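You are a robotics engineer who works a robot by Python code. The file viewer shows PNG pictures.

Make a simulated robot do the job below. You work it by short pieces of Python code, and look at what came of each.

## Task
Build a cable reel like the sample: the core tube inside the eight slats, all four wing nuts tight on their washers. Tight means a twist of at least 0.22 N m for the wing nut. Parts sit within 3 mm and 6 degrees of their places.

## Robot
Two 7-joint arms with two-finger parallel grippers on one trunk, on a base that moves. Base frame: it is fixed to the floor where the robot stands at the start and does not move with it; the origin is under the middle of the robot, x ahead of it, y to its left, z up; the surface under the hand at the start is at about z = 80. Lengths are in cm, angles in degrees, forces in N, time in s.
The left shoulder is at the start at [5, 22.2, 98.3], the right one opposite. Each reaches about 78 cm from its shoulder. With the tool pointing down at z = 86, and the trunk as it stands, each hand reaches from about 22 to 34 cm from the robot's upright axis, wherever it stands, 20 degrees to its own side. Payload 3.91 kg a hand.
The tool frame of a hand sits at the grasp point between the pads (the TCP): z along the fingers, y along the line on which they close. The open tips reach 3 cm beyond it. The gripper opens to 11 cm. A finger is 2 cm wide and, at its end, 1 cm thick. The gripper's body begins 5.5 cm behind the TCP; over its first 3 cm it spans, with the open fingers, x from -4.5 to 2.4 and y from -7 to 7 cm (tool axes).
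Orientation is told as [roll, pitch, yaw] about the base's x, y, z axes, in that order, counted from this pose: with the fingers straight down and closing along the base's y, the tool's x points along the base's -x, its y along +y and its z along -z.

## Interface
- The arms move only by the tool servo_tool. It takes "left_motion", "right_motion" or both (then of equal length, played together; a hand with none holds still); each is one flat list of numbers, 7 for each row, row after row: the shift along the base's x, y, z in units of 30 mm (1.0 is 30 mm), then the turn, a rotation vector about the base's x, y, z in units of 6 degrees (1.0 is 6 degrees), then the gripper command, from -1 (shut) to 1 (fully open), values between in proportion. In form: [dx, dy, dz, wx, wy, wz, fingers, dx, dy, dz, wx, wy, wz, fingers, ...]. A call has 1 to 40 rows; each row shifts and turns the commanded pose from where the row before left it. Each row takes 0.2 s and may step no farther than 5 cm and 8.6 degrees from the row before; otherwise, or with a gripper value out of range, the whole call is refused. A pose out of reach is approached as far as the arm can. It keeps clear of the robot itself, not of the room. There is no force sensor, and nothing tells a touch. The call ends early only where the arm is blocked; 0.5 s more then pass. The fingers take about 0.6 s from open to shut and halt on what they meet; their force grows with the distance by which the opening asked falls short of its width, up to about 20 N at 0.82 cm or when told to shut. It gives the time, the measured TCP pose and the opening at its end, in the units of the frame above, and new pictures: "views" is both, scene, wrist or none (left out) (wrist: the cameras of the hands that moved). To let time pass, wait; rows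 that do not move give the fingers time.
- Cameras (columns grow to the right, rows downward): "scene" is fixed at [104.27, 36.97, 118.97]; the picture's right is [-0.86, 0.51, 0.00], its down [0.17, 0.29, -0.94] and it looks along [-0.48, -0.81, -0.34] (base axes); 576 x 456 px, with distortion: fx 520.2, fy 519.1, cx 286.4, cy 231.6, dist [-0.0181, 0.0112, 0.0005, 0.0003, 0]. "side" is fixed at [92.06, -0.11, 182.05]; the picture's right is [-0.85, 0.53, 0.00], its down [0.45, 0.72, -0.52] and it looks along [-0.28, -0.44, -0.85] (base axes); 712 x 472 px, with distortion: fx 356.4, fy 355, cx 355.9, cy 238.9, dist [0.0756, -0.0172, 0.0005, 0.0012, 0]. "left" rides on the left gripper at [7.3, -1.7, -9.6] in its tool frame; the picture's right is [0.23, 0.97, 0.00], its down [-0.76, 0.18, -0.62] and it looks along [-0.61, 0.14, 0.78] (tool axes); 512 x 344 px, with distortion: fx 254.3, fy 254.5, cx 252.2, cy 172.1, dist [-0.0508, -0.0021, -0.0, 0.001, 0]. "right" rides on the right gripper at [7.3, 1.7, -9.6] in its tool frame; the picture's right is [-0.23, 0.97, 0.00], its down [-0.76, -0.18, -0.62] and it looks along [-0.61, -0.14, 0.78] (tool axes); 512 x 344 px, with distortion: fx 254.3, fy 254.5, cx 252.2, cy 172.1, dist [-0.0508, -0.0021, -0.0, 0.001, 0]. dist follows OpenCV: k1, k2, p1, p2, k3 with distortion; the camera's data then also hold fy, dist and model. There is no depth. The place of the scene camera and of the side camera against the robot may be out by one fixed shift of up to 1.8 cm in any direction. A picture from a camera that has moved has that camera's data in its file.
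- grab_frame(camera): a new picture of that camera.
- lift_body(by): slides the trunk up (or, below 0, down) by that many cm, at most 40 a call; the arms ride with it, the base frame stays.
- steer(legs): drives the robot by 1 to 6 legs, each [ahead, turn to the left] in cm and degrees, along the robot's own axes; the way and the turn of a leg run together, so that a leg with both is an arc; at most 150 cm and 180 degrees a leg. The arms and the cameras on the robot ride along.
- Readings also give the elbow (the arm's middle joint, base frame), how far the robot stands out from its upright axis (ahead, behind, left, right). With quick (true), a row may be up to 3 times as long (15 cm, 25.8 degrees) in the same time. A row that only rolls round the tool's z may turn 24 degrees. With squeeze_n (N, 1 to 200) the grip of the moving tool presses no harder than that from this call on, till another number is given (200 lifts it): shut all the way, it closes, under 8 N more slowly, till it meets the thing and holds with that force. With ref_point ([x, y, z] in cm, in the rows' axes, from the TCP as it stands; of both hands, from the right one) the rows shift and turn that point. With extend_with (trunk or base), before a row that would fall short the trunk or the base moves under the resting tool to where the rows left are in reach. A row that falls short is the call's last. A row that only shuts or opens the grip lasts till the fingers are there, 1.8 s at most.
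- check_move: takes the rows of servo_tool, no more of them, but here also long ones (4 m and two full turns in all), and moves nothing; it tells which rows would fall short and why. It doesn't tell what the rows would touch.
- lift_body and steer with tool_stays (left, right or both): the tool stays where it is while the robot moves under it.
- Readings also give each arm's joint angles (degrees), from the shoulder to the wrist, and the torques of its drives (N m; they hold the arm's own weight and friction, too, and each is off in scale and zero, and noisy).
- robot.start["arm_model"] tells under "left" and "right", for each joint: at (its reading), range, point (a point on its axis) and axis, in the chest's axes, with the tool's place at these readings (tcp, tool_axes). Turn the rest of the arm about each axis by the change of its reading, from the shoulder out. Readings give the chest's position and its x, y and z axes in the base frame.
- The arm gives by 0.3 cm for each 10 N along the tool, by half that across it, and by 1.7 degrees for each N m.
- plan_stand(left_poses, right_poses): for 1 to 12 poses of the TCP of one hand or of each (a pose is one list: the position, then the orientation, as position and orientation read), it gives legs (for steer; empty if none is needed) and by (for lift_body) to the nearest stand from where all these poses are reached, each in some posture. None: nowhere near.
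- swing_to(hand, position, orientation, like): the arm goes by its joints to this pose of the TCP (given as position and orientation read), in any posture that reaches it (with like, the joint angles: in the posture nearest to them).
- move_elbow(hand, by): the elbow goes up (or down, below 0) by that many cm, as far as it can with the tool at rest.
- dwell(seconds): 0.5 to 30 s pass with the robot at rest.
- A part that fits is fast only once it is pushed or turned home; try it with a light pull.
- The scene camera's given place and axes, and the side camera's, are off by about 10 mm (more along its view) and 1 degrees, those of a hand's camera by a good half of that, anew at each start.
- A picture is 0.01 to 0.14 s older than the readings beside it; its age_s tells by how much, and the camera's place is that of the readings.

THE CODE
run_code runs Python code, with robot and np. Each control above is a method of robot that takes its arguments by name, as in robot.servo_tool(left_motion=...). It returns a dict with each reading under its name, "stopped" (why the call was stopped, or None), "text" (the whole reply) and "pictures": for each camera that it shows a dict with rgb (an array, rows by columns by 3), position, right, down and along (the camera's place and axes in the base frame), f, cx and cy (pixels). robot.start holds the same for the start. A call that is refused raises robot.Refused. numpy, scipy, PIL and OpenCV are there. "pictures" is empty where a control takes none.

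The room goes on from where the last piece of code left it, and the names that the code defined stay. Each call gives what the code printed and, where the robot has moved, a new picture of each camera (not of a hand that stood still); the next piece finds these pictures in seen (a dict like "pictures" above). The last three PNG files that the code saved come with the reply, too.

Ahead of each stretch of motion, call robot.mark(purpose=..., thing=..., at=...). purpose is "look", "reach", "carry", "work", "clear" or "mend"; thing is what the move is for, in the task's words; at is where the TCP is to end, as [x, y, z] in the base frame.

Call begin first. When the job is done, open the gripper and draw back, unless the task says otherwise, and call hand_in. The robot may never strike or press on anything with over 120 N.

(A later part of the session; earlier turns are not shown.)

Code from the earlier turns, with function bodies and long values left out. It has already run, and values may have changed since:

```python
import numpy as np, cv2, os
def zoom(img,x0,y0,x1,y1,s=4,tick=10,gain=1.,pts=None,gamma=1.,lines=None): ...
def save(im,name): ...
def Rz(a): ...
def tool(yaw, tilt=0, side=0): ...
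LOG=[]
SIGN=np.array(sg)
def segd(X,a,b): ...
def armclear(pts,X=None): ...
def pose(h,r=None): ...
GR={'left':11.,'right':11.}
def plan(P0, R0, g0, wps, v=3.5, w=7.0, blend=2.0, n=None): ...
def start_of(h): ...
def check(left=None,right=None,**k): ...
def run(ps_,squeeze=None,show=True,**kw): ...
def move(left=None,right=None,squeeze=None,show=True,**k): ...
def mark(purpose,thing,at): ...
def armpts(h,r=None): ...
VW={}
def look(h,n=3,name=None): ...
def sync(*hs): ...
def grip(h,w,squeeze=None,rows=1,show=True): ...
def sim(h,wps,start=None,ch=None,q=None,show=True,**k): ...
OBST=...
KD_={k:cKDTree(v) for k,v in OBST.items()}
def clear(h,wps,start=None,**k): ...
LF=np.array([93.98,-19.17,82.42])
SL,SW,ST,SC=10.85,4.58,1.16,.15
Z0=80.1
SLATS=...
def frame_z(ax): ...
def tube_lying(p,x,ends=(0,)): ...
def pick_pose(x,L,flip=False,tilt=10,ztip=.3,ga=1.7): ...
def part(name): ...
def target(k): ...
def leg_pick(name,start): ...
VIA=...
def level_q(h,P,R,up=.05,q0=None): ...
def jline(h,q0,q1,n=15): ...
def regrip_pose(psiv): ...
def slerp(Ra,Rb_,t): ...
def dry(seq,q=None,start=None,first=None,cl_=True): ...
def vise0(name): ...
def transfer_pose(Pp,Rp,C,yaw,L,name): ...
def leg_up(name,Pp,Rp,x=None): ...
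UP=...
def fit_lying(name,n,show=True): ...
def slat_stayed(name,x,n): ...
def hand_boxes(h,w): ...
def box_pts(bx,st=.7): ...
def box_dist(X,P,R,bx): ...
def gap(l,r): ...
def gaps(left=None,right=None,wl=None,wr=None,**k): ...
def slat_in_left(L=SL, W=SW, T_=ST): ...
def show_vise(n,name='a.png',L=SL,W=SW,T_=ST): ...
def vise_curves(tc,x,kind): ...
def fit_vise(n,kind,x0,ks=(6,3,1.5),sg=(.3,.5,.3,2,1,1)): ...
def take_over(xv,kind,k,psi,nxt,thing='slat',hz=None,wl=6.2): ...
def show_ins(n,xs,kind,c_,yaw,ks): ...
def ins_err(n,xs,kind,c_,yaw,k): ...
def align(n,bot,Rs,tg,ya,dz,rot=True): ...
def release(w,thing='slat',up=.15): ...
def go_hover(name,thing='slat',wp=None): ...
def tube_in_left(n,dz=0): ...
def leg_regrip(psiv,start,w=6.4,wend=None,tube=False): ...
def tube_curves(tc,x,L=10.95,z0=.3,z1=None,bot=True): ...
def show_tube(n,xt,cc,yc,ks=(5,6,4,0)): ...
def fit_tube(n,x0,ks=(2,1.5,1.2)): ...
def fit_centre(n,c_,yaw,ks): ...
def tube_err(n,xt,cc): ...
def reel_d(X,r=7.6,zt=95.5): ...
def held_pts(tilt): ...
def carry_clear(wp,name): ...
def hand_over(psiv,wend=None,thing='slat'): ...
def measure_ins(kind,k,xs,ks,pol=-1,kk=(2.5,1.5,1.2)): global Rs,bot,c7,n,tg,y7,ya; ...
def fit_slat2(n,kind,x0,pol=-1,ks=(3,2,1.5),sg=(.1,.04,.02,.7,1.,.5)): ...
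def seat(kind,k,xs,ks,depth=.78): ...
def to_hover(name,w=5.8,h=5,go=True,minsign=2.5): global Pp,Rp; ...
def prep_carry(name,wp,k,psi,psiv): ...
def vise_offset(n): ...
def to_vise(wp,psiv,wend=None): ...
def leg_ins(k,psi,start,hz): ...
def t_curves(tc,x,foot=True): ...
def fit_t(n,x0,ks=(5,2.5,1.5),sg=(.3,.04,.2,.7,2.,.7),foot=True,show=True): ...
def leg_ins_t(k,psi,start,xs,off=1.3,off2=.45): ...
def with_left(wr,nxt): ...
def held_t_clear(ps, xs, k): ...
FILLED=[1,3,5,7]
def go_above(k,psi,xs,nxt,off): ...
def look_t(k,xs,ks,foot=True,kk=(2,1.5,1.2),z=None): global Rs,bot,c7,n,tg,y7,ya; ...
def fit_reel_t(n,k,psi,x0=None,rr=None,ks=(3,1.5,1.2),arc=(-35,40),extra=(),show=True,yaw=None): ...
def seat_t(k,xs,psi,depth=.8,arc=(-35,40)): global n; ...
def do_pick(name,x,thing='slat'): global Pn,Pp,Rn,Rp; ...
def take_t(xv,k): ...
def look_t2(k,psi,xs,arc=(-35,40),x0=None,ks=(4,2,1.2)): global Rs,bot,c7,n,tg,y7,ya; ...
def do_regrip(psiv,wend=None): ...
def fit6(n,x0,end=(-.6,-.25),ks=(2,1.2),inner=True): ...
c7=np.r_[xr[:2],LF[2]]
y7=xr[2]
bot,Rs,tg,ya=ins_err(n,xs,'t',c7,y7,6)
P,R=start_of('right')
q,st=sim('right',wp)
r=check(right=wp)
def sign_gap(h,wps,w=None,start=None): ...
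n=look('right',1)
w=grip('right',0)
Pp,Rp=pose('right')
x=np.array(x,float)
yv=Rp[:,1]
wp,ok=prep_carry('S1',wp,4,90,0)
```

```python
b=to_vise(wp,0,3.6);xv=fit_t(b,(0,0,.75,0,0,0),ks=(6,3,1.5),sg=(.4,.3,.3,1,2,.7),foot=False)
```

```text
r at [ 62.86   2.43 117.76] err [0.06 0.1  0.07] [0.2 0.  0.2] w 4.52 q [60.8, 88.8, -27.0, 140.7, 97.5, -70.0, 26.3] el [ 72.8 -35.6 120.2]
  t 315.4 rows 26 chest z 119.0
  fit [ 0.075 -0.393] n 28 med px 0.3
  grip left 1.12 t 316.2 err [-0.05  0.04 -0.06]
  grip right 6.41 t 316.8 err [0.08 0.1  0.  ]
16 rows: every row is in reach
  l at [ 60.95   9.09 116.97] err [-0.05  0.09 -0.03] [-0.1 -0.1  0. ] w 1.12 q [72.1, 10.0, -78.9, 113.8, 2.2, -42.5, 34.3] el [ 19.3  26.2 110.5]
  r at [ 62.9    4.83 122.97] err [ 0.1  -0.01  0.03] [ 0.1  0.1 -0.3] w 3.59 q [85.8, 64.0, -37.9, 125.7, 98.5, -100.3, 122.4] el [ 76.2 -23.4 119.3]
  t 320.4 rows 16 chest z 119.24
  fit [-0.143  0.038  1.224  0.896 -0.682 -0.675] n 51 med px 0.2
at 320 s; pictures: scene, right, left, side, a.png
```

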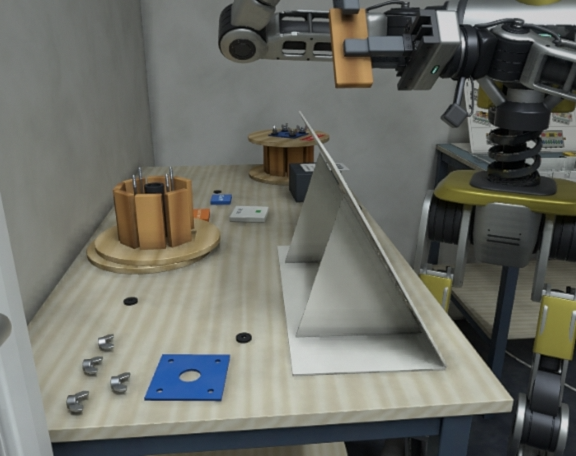

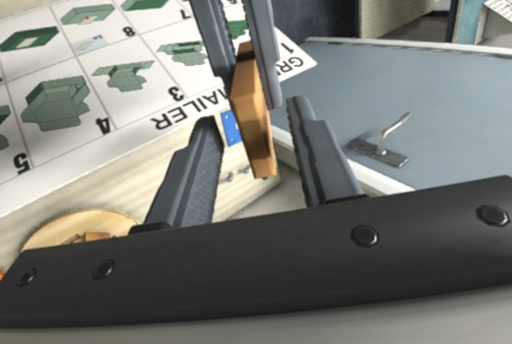

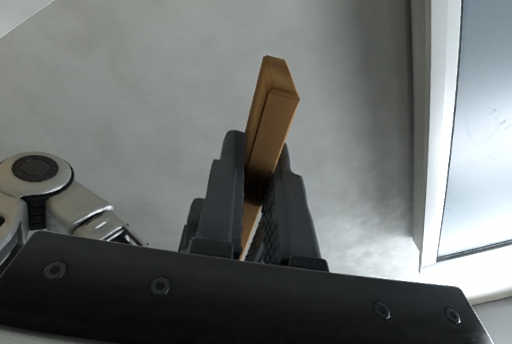

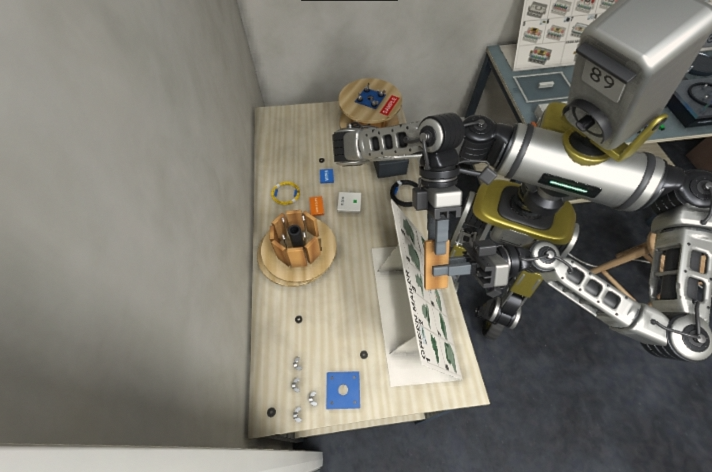

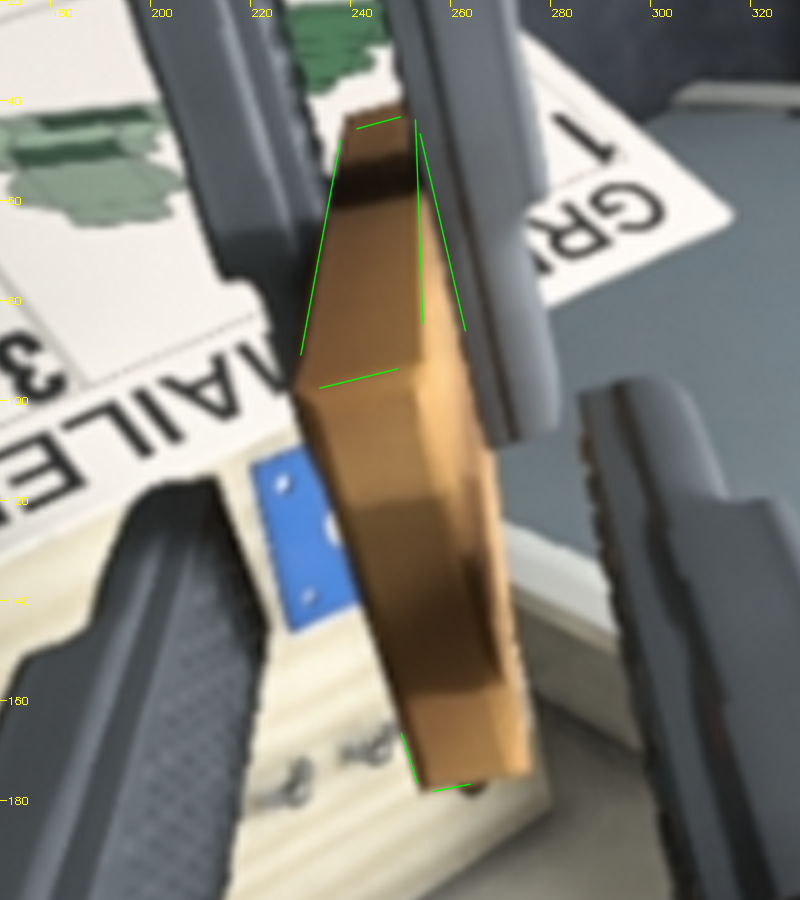

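```python
xv[4]=.2
xs=take_t(xv,4)
wr=leg_ins_t(4,90,start_of('right'),xs,off=1.);ps=with_left(wr,None)
clear('right',wr);sim('right',wr);r=check(right=wr);held_t_clear(ps,xs,4)
```

```text
grip right 1.07 t 321.9 err [0.03 0.03 0.11]
  grip left 6.21 t 322.7 err [-0.02  0.12 -0.01]
  fit [-0.166 -0.038  0.878  0.075  0.477 -0.624] n 72 med px 0.11
right {'sign': 11.4, 'dbox': 29.4, 'sample': 38.4, 'wall': 16.5, 'zmin': 92.0}
right 23 rows; end q [ 58. 104. -75. 100.  95. -72. -34.] maxerr 0.02 min [  58.   65.  -75.  100.   95. -105.  -34.] max [ 85. 107. -36. 125. 104. -72. 121.] el [ 70. -41. 123.] sign 9.0
23 rows: every row is in reach
gaps slats/rods [9.13, 0.67, 0.66, 8.93, 10.13, 5.6, 5.6, 6.03, 2.54, 2.26, 5.97]
at 323 s; pictures: scene, right, left, side, a.png
```

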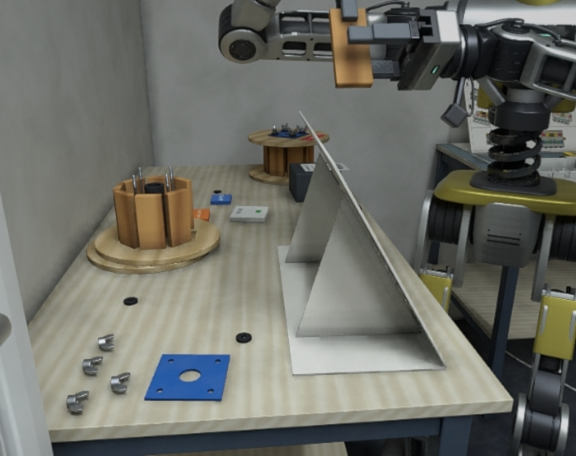

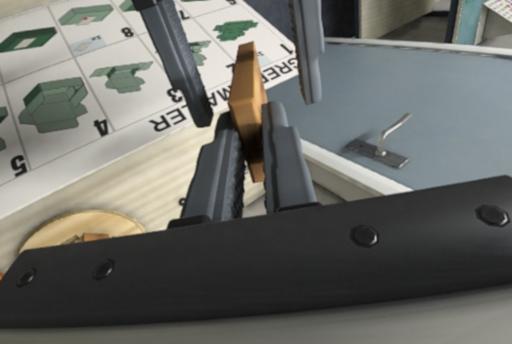

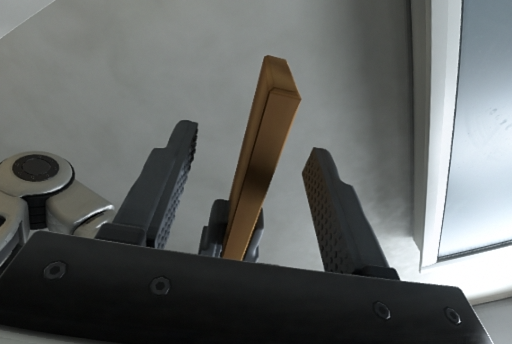

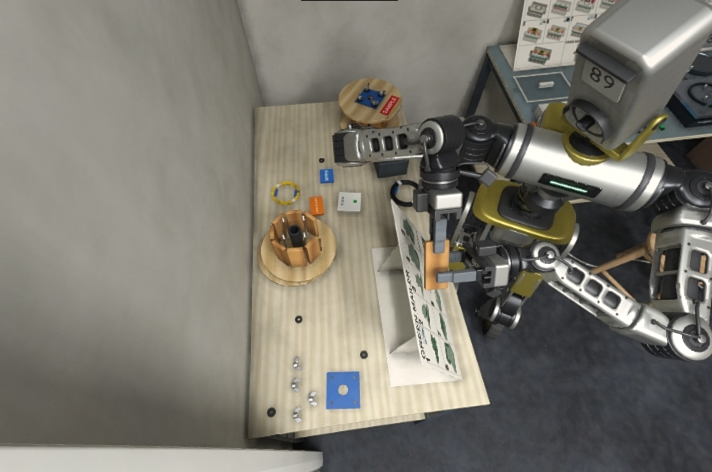

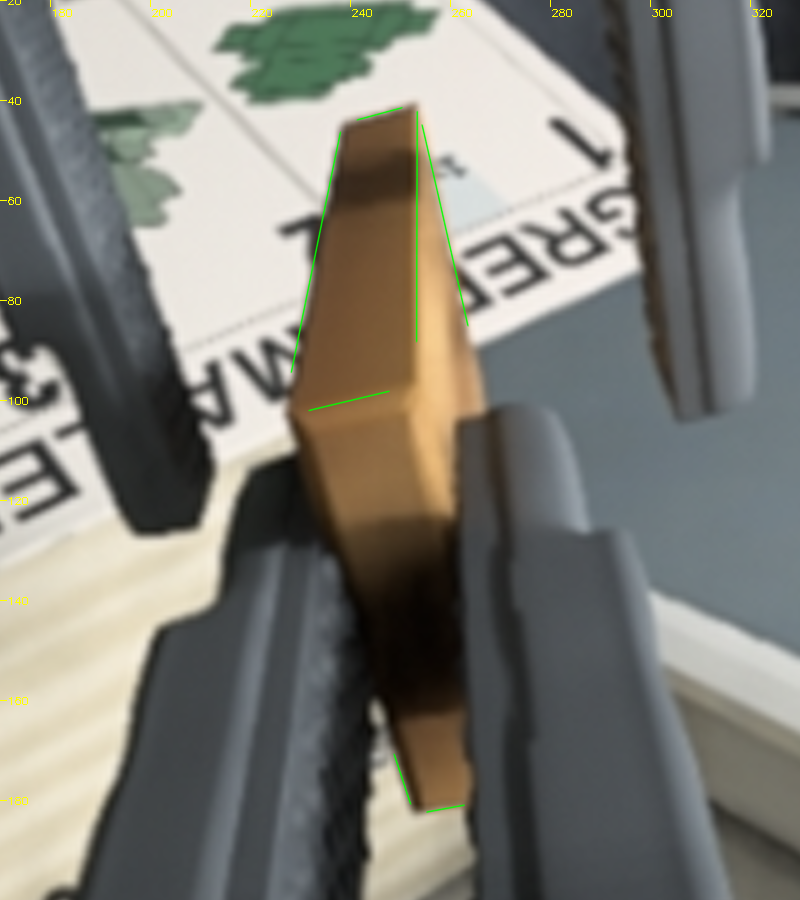

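```python
mark('carry','slat',wr[-1][0]);run(ps)
look_t2(4,90,xs)
```

```text
r at [ 86.7  -19.25  95.17] err [-0.06  0.09  0.19] [-0.  -0.1 -0.1] w 1.06 q [55.9, 104.5, -73.3, 100.0, 95.6, -72.0, -33.3] el [ 69.6 -40.9 122.7]
  t 327.8 rows 23 chest z 119.11
  fit [ 93.803 -19.076  -0.38   11.95 ] n 25 med px 0.17
  bottom-slot: radial,tangential,z [0.434 0.052 1.089] yaw err 0.0 axis lean [ 0.13 -0.01]
at 328 s; pictures: scene, right, side, a.png
```

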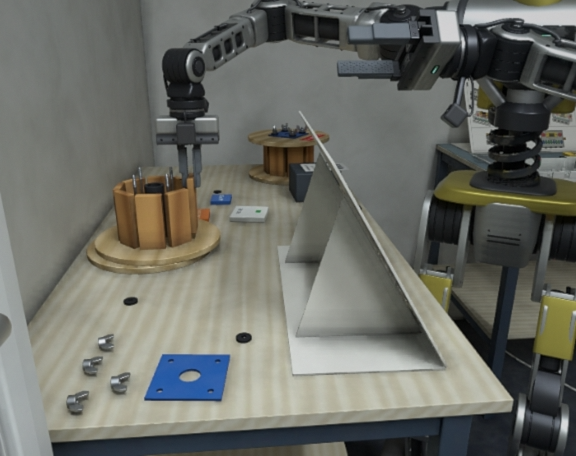

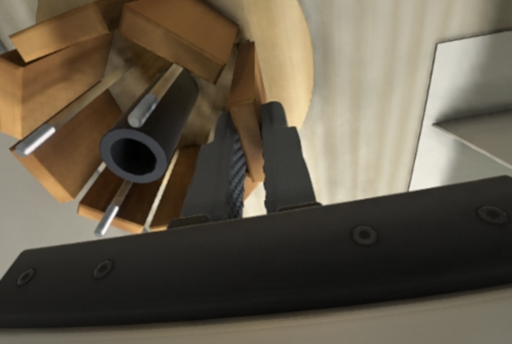

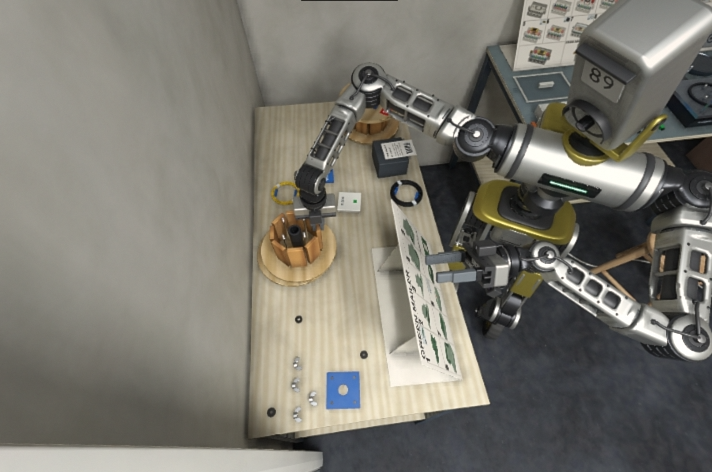

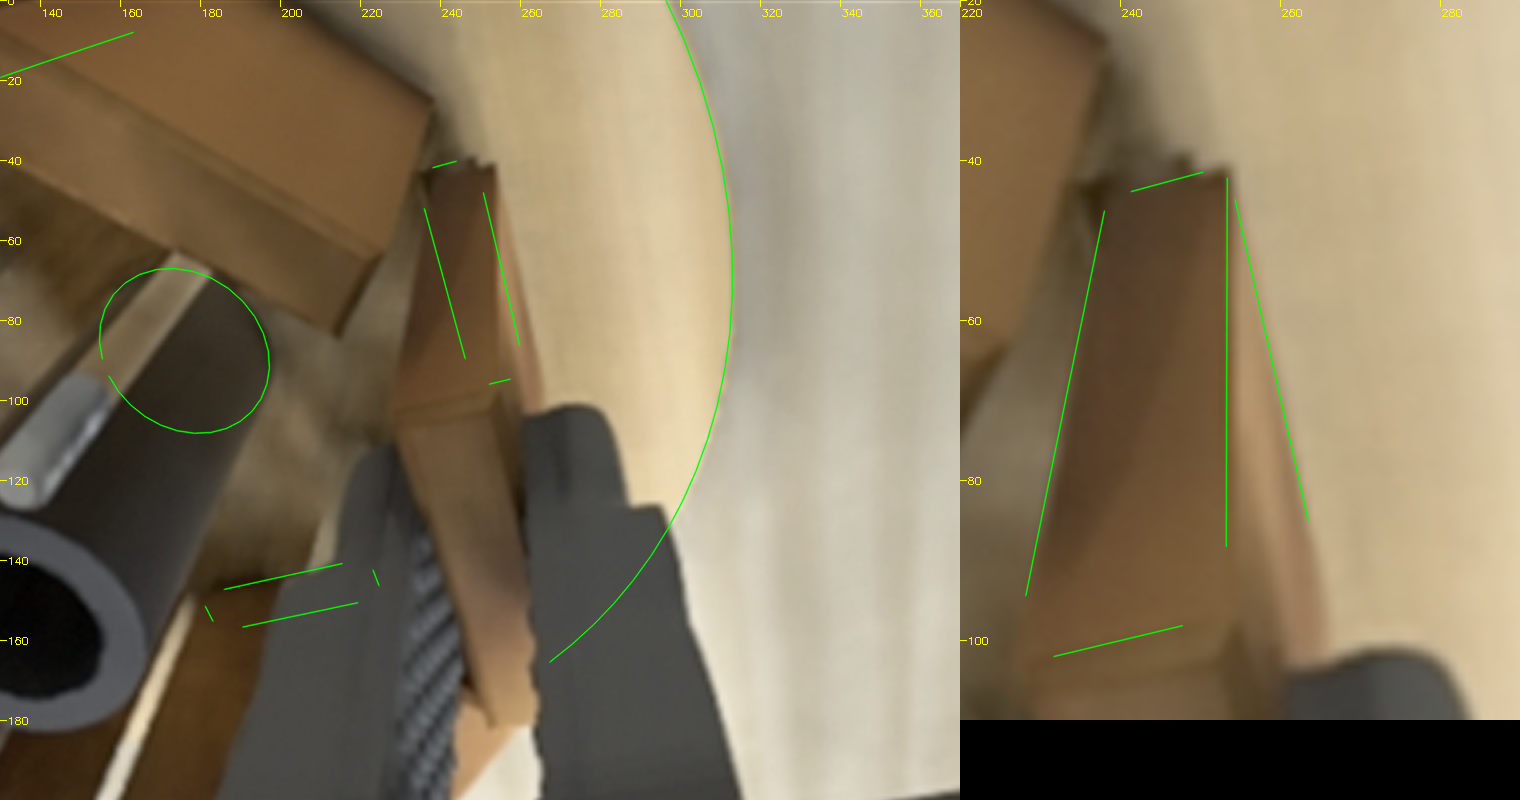

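```python
Pd,Rd=align(n,bot,Rs,tg,ya,.35,rot=False)
mark('carry','slat',Pd-[0,0,.9]);move(right=[(Pd,Rd,None,.2)],blend=1)
look_t2(4,90,xs,x0=[c7[0],c7[1],y7,11.95],ks=(2,1.2))
```

```text
r at [ 87.21 -19.19  94.46] err [0.02 0.1  0.23] [-0.  -0.2 -0.1] w 1.06 q [55.4, 103.4, -73.8, 98.4, 95.4, -71.1, -33.9] el [ 70.1 -40.3 122.4]
  t 328.8 rows 3 chest z 119.11
  fit [ 93.811 -19.11   -0.32   11.95 ] n 28 med px 0.13
  bottom-slot: radial,tangential,z [-0.074 -0.054  0.389] yaw err -0.07 axis lean [ 0.17 -0.03]
at 329 s; pictures: scene, right, side, a.png
```

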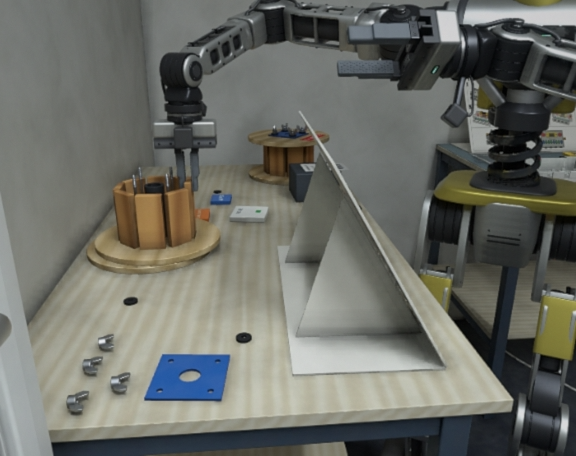

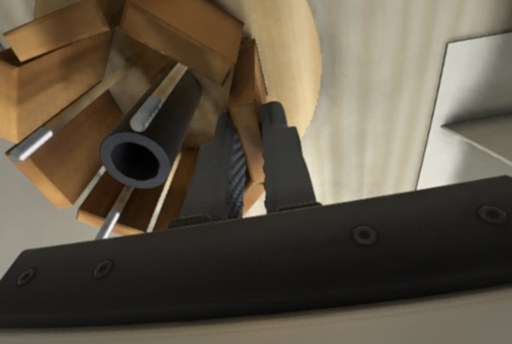

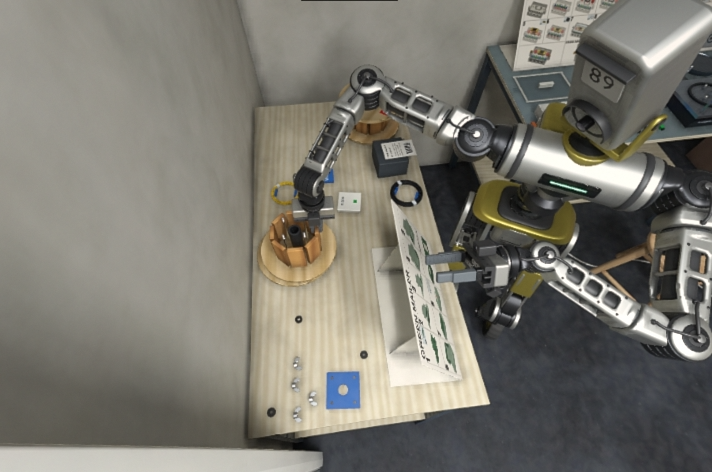

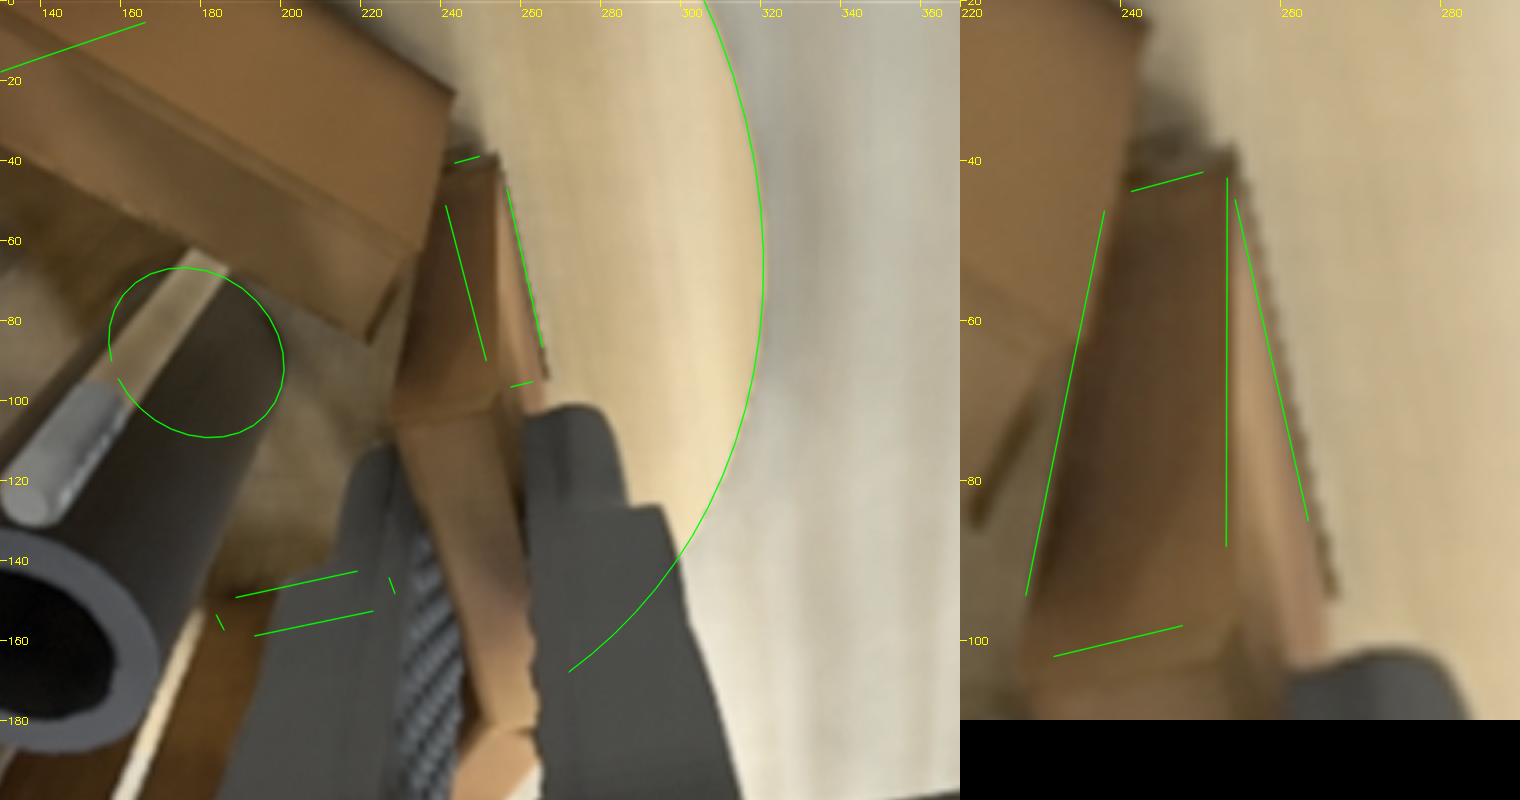

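```python
d=seat_t(4,xs,90)
assert d<-.4
FILLED.append(4)
release(2.8,up=.2)
```

```text
r at [ 87.24 -19.26  93.47] err [0.12 0.08 0.42] [ 0.1 -0.1 -0.2] w 1.06 q [54.7, 102.9, -74.9, 97.9, 95.3, -69.3, -34.0] el [ 69.8 -40.5 122.1]
  t 330.1 rows 5 chest z 119.05
[-2.1 -1.4 11.2]
  fit [ 94.142 -19.098  -0.26   12.214] n 29 med px 0.2
  bottom-slot: radial,tangential,z [ 0.235  0.01  -0.611] yaw err -0.21 axis lean [0.13 0.05]
  grip right 2.79 t 331.2 err [-0.04  0.07  0.06]
at 331 s; pictures: scene, right, side, b.png
```

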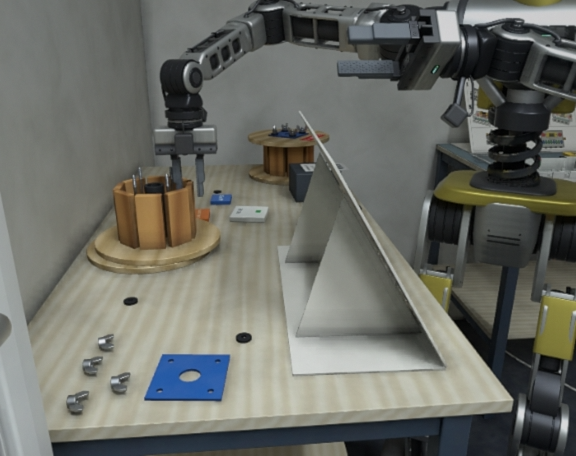

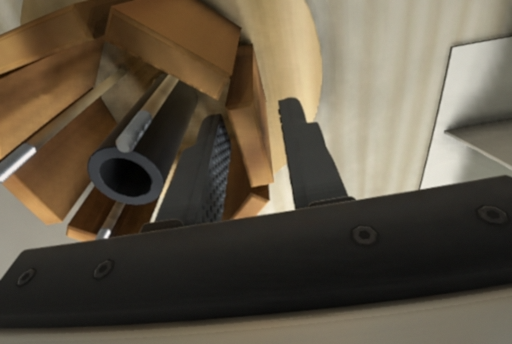

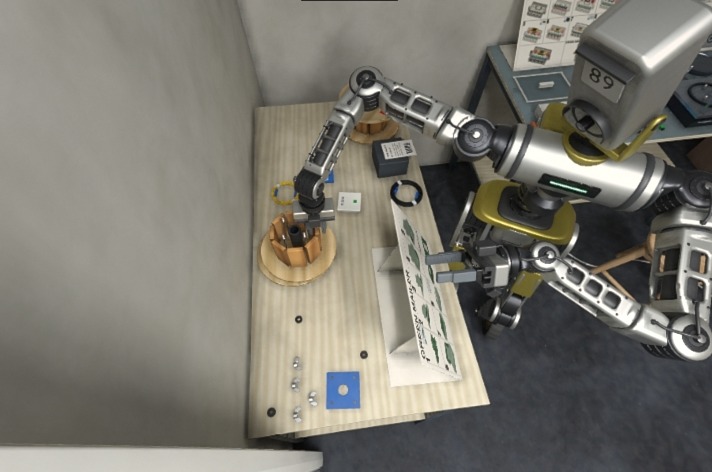

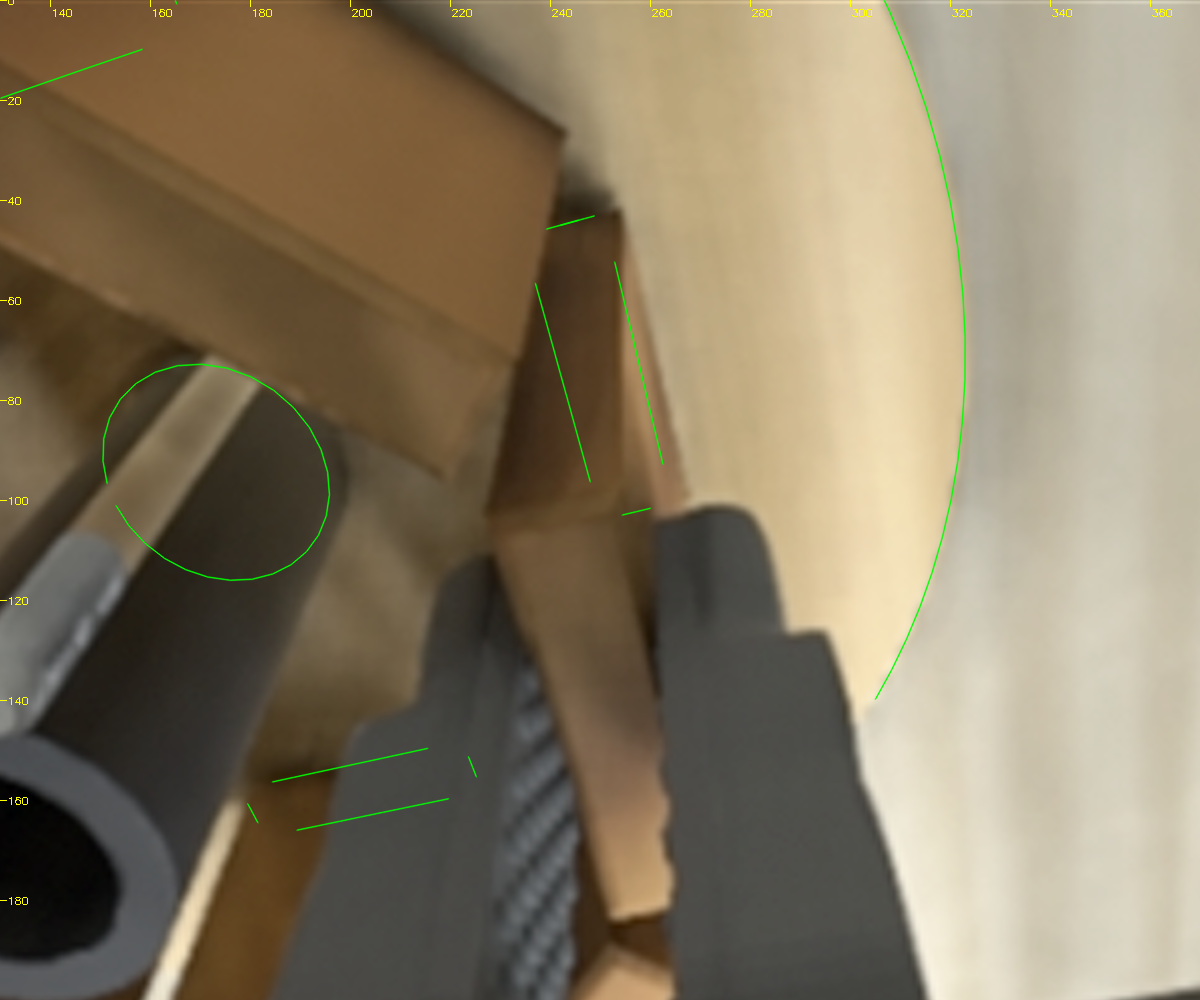

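```python
print({k:(v if k not in('pictures','arm_model','text') else '...') for k,v in robot.start.items()})
print(robot.start['text'][-900:])
print([ (l['clock'],l['chest position'][2]) for l in LOG[:14]])
print(OBST.keys(),SIGN.shape,SIGN.min(0),SIGN.max(0))
a=look('scene',8);save(zoom(VW[a]['rgb'],50,320,240,430,7,10),'a.png')
b=look('side',8);save(zoom(VW[b]['rgb'],255,340,375,435,9,10),'b.png');print(a,b)
```

```text
{'stopped': None, 'text': '...', 'clock': 0.0, 'left_position': [39.59, -7.91, 99.42], 'left_orientation': [0.0, 0.0, 0.0], 'left_width': 11.0, 'left_joint angles': [103.8, -5.6, -66.4, 70.7, 96.5, -115.2, 80.7], 'left_joint torques': [12.75, 1.28, 5.92, -0.37, -0.07, -0.04, -0.11], 'left_elbow': [33.6, 17.67, 106.08], 'right_position': [35.1, -40.73, 101.64], 'right_orientation': [0.1, 0.0, 0.0], 'right_width': 10.99, 'right_joint angles': [0.0, 125.5, 13.8, 97.6, 127.3, -96.6, 14.3], 'right_joint torques': [5.26, 9.34, 3.97, -1.79, 0.13, 0.11, 0.02], 'right_elbow': [6.97, -46.04, 115.85], 'trunk travel left (down, up)': [-22.5, 25.7], 'robot x, y, heading': [-0.17, 0.12, 0.0], 'stands out': [44.1, 29.3, 29.3, 53.1], 'chest position': [0.02, 0.05, 98.35], 'chest axes': [[1.0, 0.0, 0.0], [0.0, 1.0, 0.0], [0.0, 0.0, 1.0]], 'pictures': '...', 'arm_model': '...'}
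clock: 0.0
left_position: [39.59, -7.91, 99.42]
left_orientation: [0.0, 0.0, 0.0]
left_width: 11.0
left_joint angles: [103.8, -5.6, -66.4, 70.7, 96.5, -115.2, 80.7]
left_joint torques: [12.75, 1.28, 5.92, -0.37, -0.07, -0.04, -0.11]
left_elbow: [33.6, 17.67, 106.08]
right_position: [35.1, -40.73, 101.64]
right_orientation: [0.1, 0.0, 0.0]
right_width: 10.99
right_joint angles: [0.0, 125.5, 13.8, 97.6, 127.3, -96.6, 14.3]
right_joint torques: [5.26, 9.34, 3.97, -1.79, 0.13, 0.11, 0.02]
right_elbow: [6.97, -46.04, 115.85]
trunk travel left (down, up): [-22.5, 25.7]
robot x, y, heading: [-0.17, 0.12, 0.0]
stands out: [44.1, 29.3, 29.3, 53.1]
chest position: [0.02, 0.05, 98.35]
chest axes: [[1.0, 0.0, 0.0], [0.0, 1.0, 0.0], [0.0, 0.0, 1.0]]
[(3.1, 119.26), (8.2, 119.27), (11.5, 119.4), (15.5, 119.49), (16.7, 119.71), (18.3, 119.7), (19.8, 119.71), (21.2, 119.7), (22.3, 119.7), (24.6, 119.7), (29.6, 119.37), (32.7, 119.66), (45.0, 119.62), (48.7, 119.62)]
dict_keys(['sign', 'dbox', 'sample', 'wall']) (660, 3) [ 52.  -16.7  80.3] [ 67.6  25.4 106.5]
sc103 sd104
at 331 s; pictures: a.png, b.png
```

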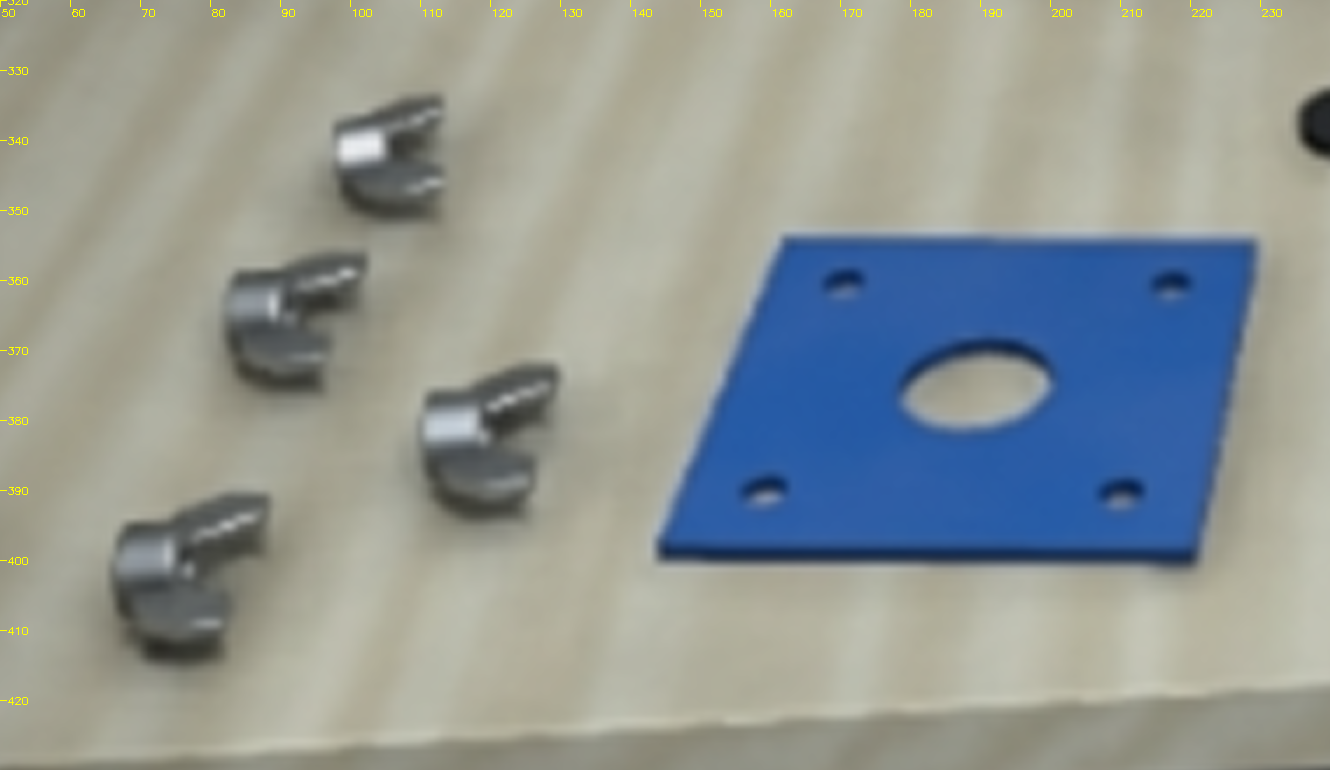

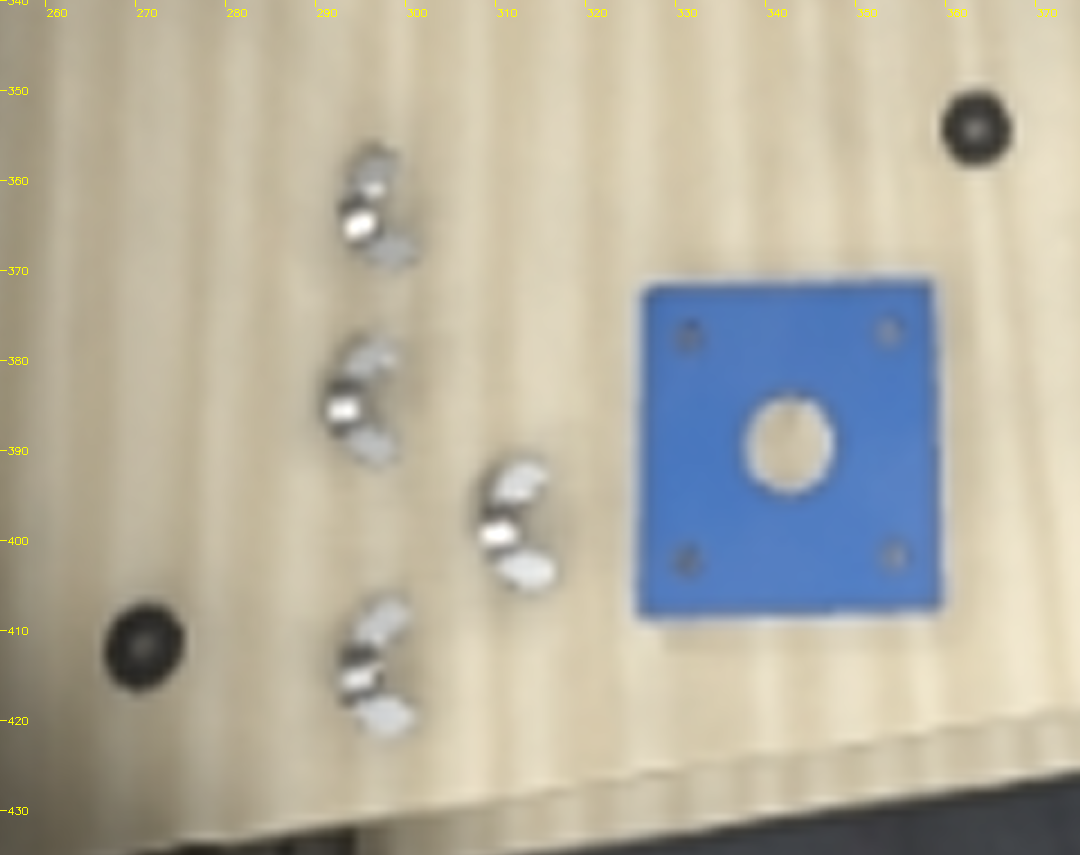

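```python
def chest_at(bp,z): return np.array([bp[0],bp[1],z]),Rz(bp[2])
def swivel(h,P,R,ch,angs=(0,20,40,60,80)):
    c_,Rc_=ch;s=-1 if h=='right' else 1;sh=c_+Rc_@[5,22.2*s,0];wr_=P-R[:,2]*19;d=np.linalg.norm(wr_-sh);a=(wr_-sh)/d
    side=np.cross([0,0,1.],a)*s;side/=np.linalg.norm(side);upv=np.cross(a,side)*s
    o=[]
    for ang in angs:
        e=side*np.cos(np.radians(ang))+upv*np.sin(np.radians(ang));el=sh+a*d/2+e*np.sqrt(max(29.4**2-d*d/4,0))
        o.append(round(min(segd(SIGN,sh,el),segd(SIGN,el,wr_),segd(SIGN,wr_,P-R[:,2]*8))-5.5,1))
    return round(d,1),o
tp=lambda u,v,R,z=80.25:(np.array([u,v,z])-R[:,2]*2.8,R)
tests={'W2':tp(77.67,16.17,tool(90)),'W2t':tp(77.67,16.17,tool(150,15)),'plate':tp(84.3,24.4,tool(84)),'N1':tp(96,16.5,tool(0,35)),'N3':tp(96,28.7,tool(0,35)),'N3f':tp(96,28.7,tool(180,-55)),'N4':tp(92.5,25.7,tool(0,35)),'W4':tp(102.9,27.15,tool(25,20)),'W3':tp(95.2,4,tool(0)),
 'pushend':tp(84.6,13.4,tool(90)),'pushstart':tp(95.3,-30.8,tool(90)),'lift':tp(84.6,25.5,tool(45),93),'set':tp(85,1,tool(45),92),'relayA':tp(92,-18,tool(0)),'relayB':tp(80,-24,tool(0)),'relayC':tp(100,5,tool(0))}
for bp,z in [((26,0,77),119),((26,0,77),124),((26,8,77),124),((26,8,90),124),((24.26,-15.6,60),119)]:
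    print(bp,z)
    for k_,(P,R) in tests.items(): print('   ',k_,*swivel('right',P,R,chest_at(bp,z)))
```

```text
at64(8.1)]
    plate 46.4 [np.float64(1.2), np.float64(5.3), np.float64(8.4), np.float64(9.0), np.float64(8.3)]
    N1 43.8 [np.float64(-0.6), np.float64(4.0), np.float64(7.4), np.float64(8.5), np.float64(7.9)]
    N3 49.7 [np.float64(-0.3), np.float64(3.3), np.float64(6.1), np.float64(6.9), np.float64(5.8)]
    N3f 48.8 [np.float64(-2.5), np.float64(1.2), np.float64(4.1), np.float64(3.2), np.float64(1.6)]
    N4 45.6 [np.float64(-0.3), np.float64(3.9), np.float64(6.1), np.float64(5.5), np.float64(4.4)]
    W4 56.2 [np.float64(0.6), np.float64(2.7), np.float64(4.4), np.float64(5.6), np.float64(6.2)]
    W3 49.6 [np.float64(0.5), np.float64(4.6), np.float64(7.7), np.float64(9.6), np.float64(10.5)]
    pushend 41.9 [np.float64(0.7), np.float64(5.7), np.float64(9.2), np.float64(9.9), np.float64(9.6)]
    pushstart 58.3 [np.float64(-0.5), np.float64(0.8), np.float64(1.9), np.float64(2.8), np.float64(3.3)]
    lift 44.3 [np.float64(5.7), np.float64(9.6), np.float64(11.5), np.float64(11.5), np.float64(11.5)]
    set 36.6 [np.float64(5.0), np.float64(10.5), np.float64(12.5), np.float64(12.5), np.float64(12.5)]
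    relayA 49.8 [np.float64(1.4), np.float64(4.3), np.float64(7.3), np.float64(9.9), np.float64(10.8)]
    relayB 42.8 [np.float64(3.7), np.float64(4.4), np.float64(5.2), np.float64(6.0), np.float64(6.6)]
    relayC 54.2 [np.float64(1.0), np.float64(3.8), np.float64(6.0), np.float64(7.5), np.float64(8.3)]
(26, 0, 77) 124
    W2 39.8 [np.float64(3.2), np.float64(4.7), np.float64(5.0), np.float64(4.9), np.float64(4.4)]
    W2t 42.9 [np.float64(2.8), np.float64(7.2), np.float64(8.5), np.float64(8.7), np.float64(8.4)]
    plate 48.4 [np.float64(4.0), np.float64(8.0), np.float64(9.3), np.float64(9.2), np.float64(8.5)]
    N1 46.4 [np.float64(1.8), np.float64(6.5), np.float64(8.4), np.float64(8.6), np.float64(8.1)]
    N3 52.0 [np.float64(2.1), np.float64(5.5), np.float64(6.9), np.float64(6.7), np.float64(5.8)]
    N3f 51.7 [np.float64(-0.6), np.float64(2.9), np.float64(3.2), np.float64(2.6), np.float64(1.3)]
    N4 48.1 [np.float64(2.2), np.float64(5.6), np.float64(5.9), np.float64(5.5), np.float64(4.5)]
    W4 58.0 [np.float64(2.9), np.float64(4.2), np.float64(5.2), np.float64(6.0), np.float64(6.2)]
    W3 51.5 [np.float64(3.1), np.float64(7.2), np.float64(10.2), np.float64(12.1), np.float64(13.0)]
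    pushend 44.2 [np.float64(3.3), np.float64(8.3), np.float64(9.9), np.float64(10.2), np.float64(10.0)]
    pushstart 59.9 [np.float64(2.7), np.float64(2.7), np.float64(2.7), np.float64(2.7), np.float64(2.7)]
    lift 45.0 [np.float64(8.9), np.float64(11.5), np.float64(11.5), np.float64(11.5), np.float64(11.5)]
    set 37.7 [np.float64(6.8), np.float64(11.7), np.float64(12.5), np.float64(12.5), np.float64(12.5)]
    relayA 51.7 [np.float64(1.8), np.float64(5.2), np.float64(8.1), np.float64(10.6), np.float64(12.4)]
    relayB 45.0 [np.float64(3.3), np.float64(4.5), np.float64(5.6), np.float64(6.4), np.float64(7.1)]
    relayC 56.0 [np.float64(3.8), np.float64(6.2), np.float64(8.2), np.float64(9.5), np.float64(10.2)]
(26, 8, 77) 124
    W2 37.2 [np.float64(0.5), np.float64(3.7), np.float64(4.6), np.float64(4.8), np.float64(4.7)]
    W2t 41.1 [np.float64(0.7), np.float64(5.5), np.float64(7.7), np.float64(8.5), np.float64(8.7)]
    plate 44.9 [np.float64(3.5), np.float64(8.3), np.float64(9.5), np.float64(9.7), np.float64(9.3)]
    N1 44.2 [np.float64(0.5), np.float64(5.5), np.float64(7.9), np.float64(8.7), np.float64(8.7)]
    N3 48.1 [np.float64(2.0), np.float64(6.3), np.float64(8.0), np.float64(8.0), np.float64(7.3)]
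    N3f 47.7 [np.float64(-0.5), np.float64(3.7), np.float64(4.5), np.float64(4.2), np.float64(3.1)]
    N4 44.3 [np.float64(1.8), np.float64(5.5), np.float64(6.3), np.float64(6.2), np.float64(5.5)]
    W4 55.2 [np.float64(3.3), np.float64(5.9), np.float64(8.1), np.float64(9.5), np.float64(10.2)]
    W3 51.5 [np.float64(2.2), np.float64(6.6), np.float64(10.0), np.float64(12.1), np.float64(13.0)]
    pushend 42.4 [np.float64(1.6), np.float64(6.7), np.float64(9.1), np.float64(10.1), np.float64(10.2)]
    pushstart 64.4 [np.float64(2.7), np.float64(2.7), np.float64(2.7), np.float64(2.7), np.float64(2.7)]
    lift 41.0 [np.float64(8.7), np.float64(11.5), np.float64(11.5), np.float64(11.5), np.float64(11.5)]
    set 38.3 [np.float64(5.7), np.float64(10.4), np.float64(12.5), np.float64(12.5), np.float64(12.5)]
    relayA 55.0 [np.float64(0.0), np.float64(3.1), np.float64(5.9), np.float64(8.3), np.float64(10.0)]
    relayB 49.7 [np.float64(-0.6), np.float64(1.0), np.float64(2.6), np.float64(4.0), np.float64(5.2)]
    relayC 55.8 [np.float64(3.3), np.float64(5.9), np.float64(8.1), np.float64(9.6), np.float64(10.3)]
(26, 8, 90) 124
    W2 36.9 [np.float64(-1.7), np.float64(2.3), np.float64(4.0), np.float64(4.6), np.float64(4.7)]
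    W2t 41.2 [np.float64(-1.1), np.float64(3.9), np.float64(6.7), np.float64(8.0), np.float64(8.5)]
    plate 43.8 [np.float64(2.6), np.float64(7.3), np.float64(9.1), np.float64(9.6), np.float64(9.5)]
    N1 43.9 [np.float64(-1.4), np.float64(3.8), np.float64(6.8), np.float64(8.2), np.float64(8.6)]
    N3 46.5 [np.float64(1.4), np.float64(6.2), np.float64(7.8), np.float64(8.1), np.float64(7.7)]
    N3f 46.0 [np.float64(-1.4), np.float64(3.1), np.float64(4.4), np.float64(4.5), np.float64(3.8)]
    N4 42.9 [np.float64(0.7), np.float64(4.6), np.float64(5.9), np.float64(6.2), np.float64(5.8)]
    W4 54.4 [np.float64(2.9), np.float64(5.9), np.float64(8.4), np.float64(10.0), np.float64(10.8)]
    W3 52.6 [np.float64(1.5), np.float64(5.8), np.float64(9.4), np.float64(11.5), np.float64(12.5)]
    pushend 42.5 [np.float64(-0.0), np.float64(5.1), np.float64(8.1), np.float64(9.5), np.float64(10.0)]
    pushstart 68.0 [np.float64(2.5), np.float64(2.5), np.float64(2.5), np.float64(2.5), np.float64(2.5)]
    lift 39.6 [np.float64(8.4), np.float64(11.5), np.float64(11.5), np.float64(11.5), np.float64(11.5)]
    set 40.0 [np.float64(5.3), np.float64(9.5), np.float64(12.1), np.float64(12.5), np.float64(12.5)]
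    relayA 58.0 [np.float64(0.7), np.float64(2.2), np.float64(3.7), np.float64(5.0), np.float64(5.9)]
    relayB 53.5 [np.float64(-3.3), np.float64(-1.4), np.float64(0.5), np.float64(2.1), np.float64(3.5)]
    relayC 56.8 [np.float64(2.9), np.float64(5.2), np.float64(7.1), np.float64(8.4), np.float64(9.1)]
(24.26, -15.6, 60) 119
    W2 52.7 [np.float64(-0.0), np.float64(2.6), np.float64(2.7), np.float64(2.3), np.float64(1.5)]
    W2t 54.1 [np.float64(-0.2), np.float64(2.9), np.float64(4.8), np.float64(4.7), np.float64(4.0)]
    plate 62.8 [np.float64(-2.6), np.float64(-2.6), np.float64(-2.6), np.float64(-2.6), np.float64(-2.6)]
    N1 57.9 [np.float64(-2.9), np.float64(-1.5), np.float64(-0.7), np.float64(-0.5), np.float64(-0.7)]
    N3 66.7 [np.float64(-4.8), np.float64(-4.8), np.float64(-4.8), np.float64(-4.8), np.float64(-4.8)]
    N3f 65.8 [np.float64(-4.9), np.float64(-4.9), np.float64(-4.9), np.float64(-4.9), np.float64(-4.9)]
    N4 62.5 [np.float64(-4.9), np.float64(-4.9), np.float64(-4.9), np.float64(-4.9), np.float64(-4.9)]
    W4 70.7 [np.float64(-0.9), np.float64(-0.9), np.float64(-0.9), np.float64(-0.9), np.float64(-0.9)]
    W3 58.3 [np.float64(0.1), np.float64(1.1), np.float64(2.0), np.float64(2.5), np.float64(2.8)]
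    pushend 55.3 [np.float64(0.0), np.float64(2.8), np.float64(5.0), np.float64(5.2), np.float64(4.7)]
    pushstart 52.8 [np.float64(13.3), np.float64(13.8), np.float64(13.8), np.float64(13.4), np.float64(12.5)]
    lift 61.6 [np.float64(4.6), np.float64(4.6), np.float64(4.6), np.float64(4.6), np.float64(4.6)]
    set 45.8 [np.float64(8.2), np.float64(11.2), np.float64(12.5), np.float64(12.5), np.float64(12.5)]
    relayA 49.2 [np.float64(11.3), np.float64(12.1), np.float64(12.5), np.float64(12.5), np.float64(12.1)]
    relayB 38.0 [np.float64(9.9), np.float64(10.0), np.float64(9.9), np.float64(9.6), np.float64(9.0)]
    relayC 62.9 [np.float64(0.2), np.float64(0.2), np.float64(0.2), np.float64(0.2), np.float64(0.2)]
at 331 s; pictures: none, as the robot has not moved
```

```python
UF=np.array([95.3,-18.5]);LF[:2]=[93.83,-19.18]
def push_pose(c_,yaw,w=10.,tilt=12,back=0.,zc=.2):
    R=tool(yaw,tilt);e=Rz(yaw)[:,0]
    corner=np.r_[c_,Z0+zc+1.88*np.sin(np.radians(tilt))]-e*(np.sqrt(144-(w/2)**2)+back)   # leading tip edge
    return corner+R[:,0]*.94-R[:,2]*2.8,R
def slats_gap(h,P,R,w,c_=None,yaw=None):
    c_=LF if c_ is None else c_;X=P+box_pts(hand_boxes(h,w),.5)@R.T
    d=np.linalg.norm(X[:,:2]-c_[:2],axis=1);return round(float(min(np.hypot(np.maximum(d-7.56,0),np.maximum(X[:,2]-c_[2]-10.35,0)).min(),np.hypot(np.maximum(d-4.5,0),np.maximum(X[:,2]-c_[2]-13.05,0)).min())),2)
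sync('right');P,R=start_of('right')
Ps,Rs_=push_pose(UF,104,back=1.8)
wp=[([P[0],P[1],100.3],R,None,.8),([95,-31,100],tool(100,8),10.),(Ps+[0,-.5,9],Rs_,10.),(Ps+[0,0,3.5],Rs_,10.,.8)]
clear('right',wp);q,st=sim('right',wp+[(Ps,Rs_,None)]);check(right=wp+[(Ps,Rs_,None)])
print([slats_gap('right',*a) for a in plan(P,R,2.8,wp+[(Ps,Rs_,None)])])
Pe,Re=push_pose(np.array([85.5,-5.5]),104)
print(Ps,Pe,slats_gap('right',*push_pose(UF,104),10.,np.r_[UF+[-1.3,-.1],82.35]))
sim('right',[(Pe,Re,None)],start=st,q=q);clear('right',[(Pe,Re,None)],start=st)
```

```text
right {'sign': 14.4, 'dbox': 29.2, 'sample': 33.9, 'wall': 3.6, 'zmin': 83.6}
right 15 rows; end q [  50.   81. -103.   29.  150.  -65. -113.] maxerr 0.01 min [  50.   81. -103.   29.   96.  -80. -113.] max [ 63. 109. -68.  99. 150. -65. -34.] el [ 74. -33. 114.] sign 10.5
15 rows: every row is in reach
[0.0, 0.0, 0.11, 1.6, 1.89, 1.98, 3.83, 4.91, 5.09, 5.22, 5.53, 4.27, 3.14, 3.09, 3.09]
[ 98.73778842 -32.28821625  83.23425027] [ 88.50232901 -17.54168394  83.23425027] 1.81
right 8 rows; end q [ 60.  93. -97.  83. 110. -48. -65.] maxerr 0.01 min [  52.   83. -104.   35.  110.  -63. -111.] max [ 60.  93. -97.  83. 147. -48. -65.] el [ 72. -37. 119.] sign 11.2
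right {'sign': 20.0, 'dbox': 28.7, 'sample': 33.6, 'wall': 4.1, 'zmin': 80.1}
at 331 s; pictures: scene, side
```

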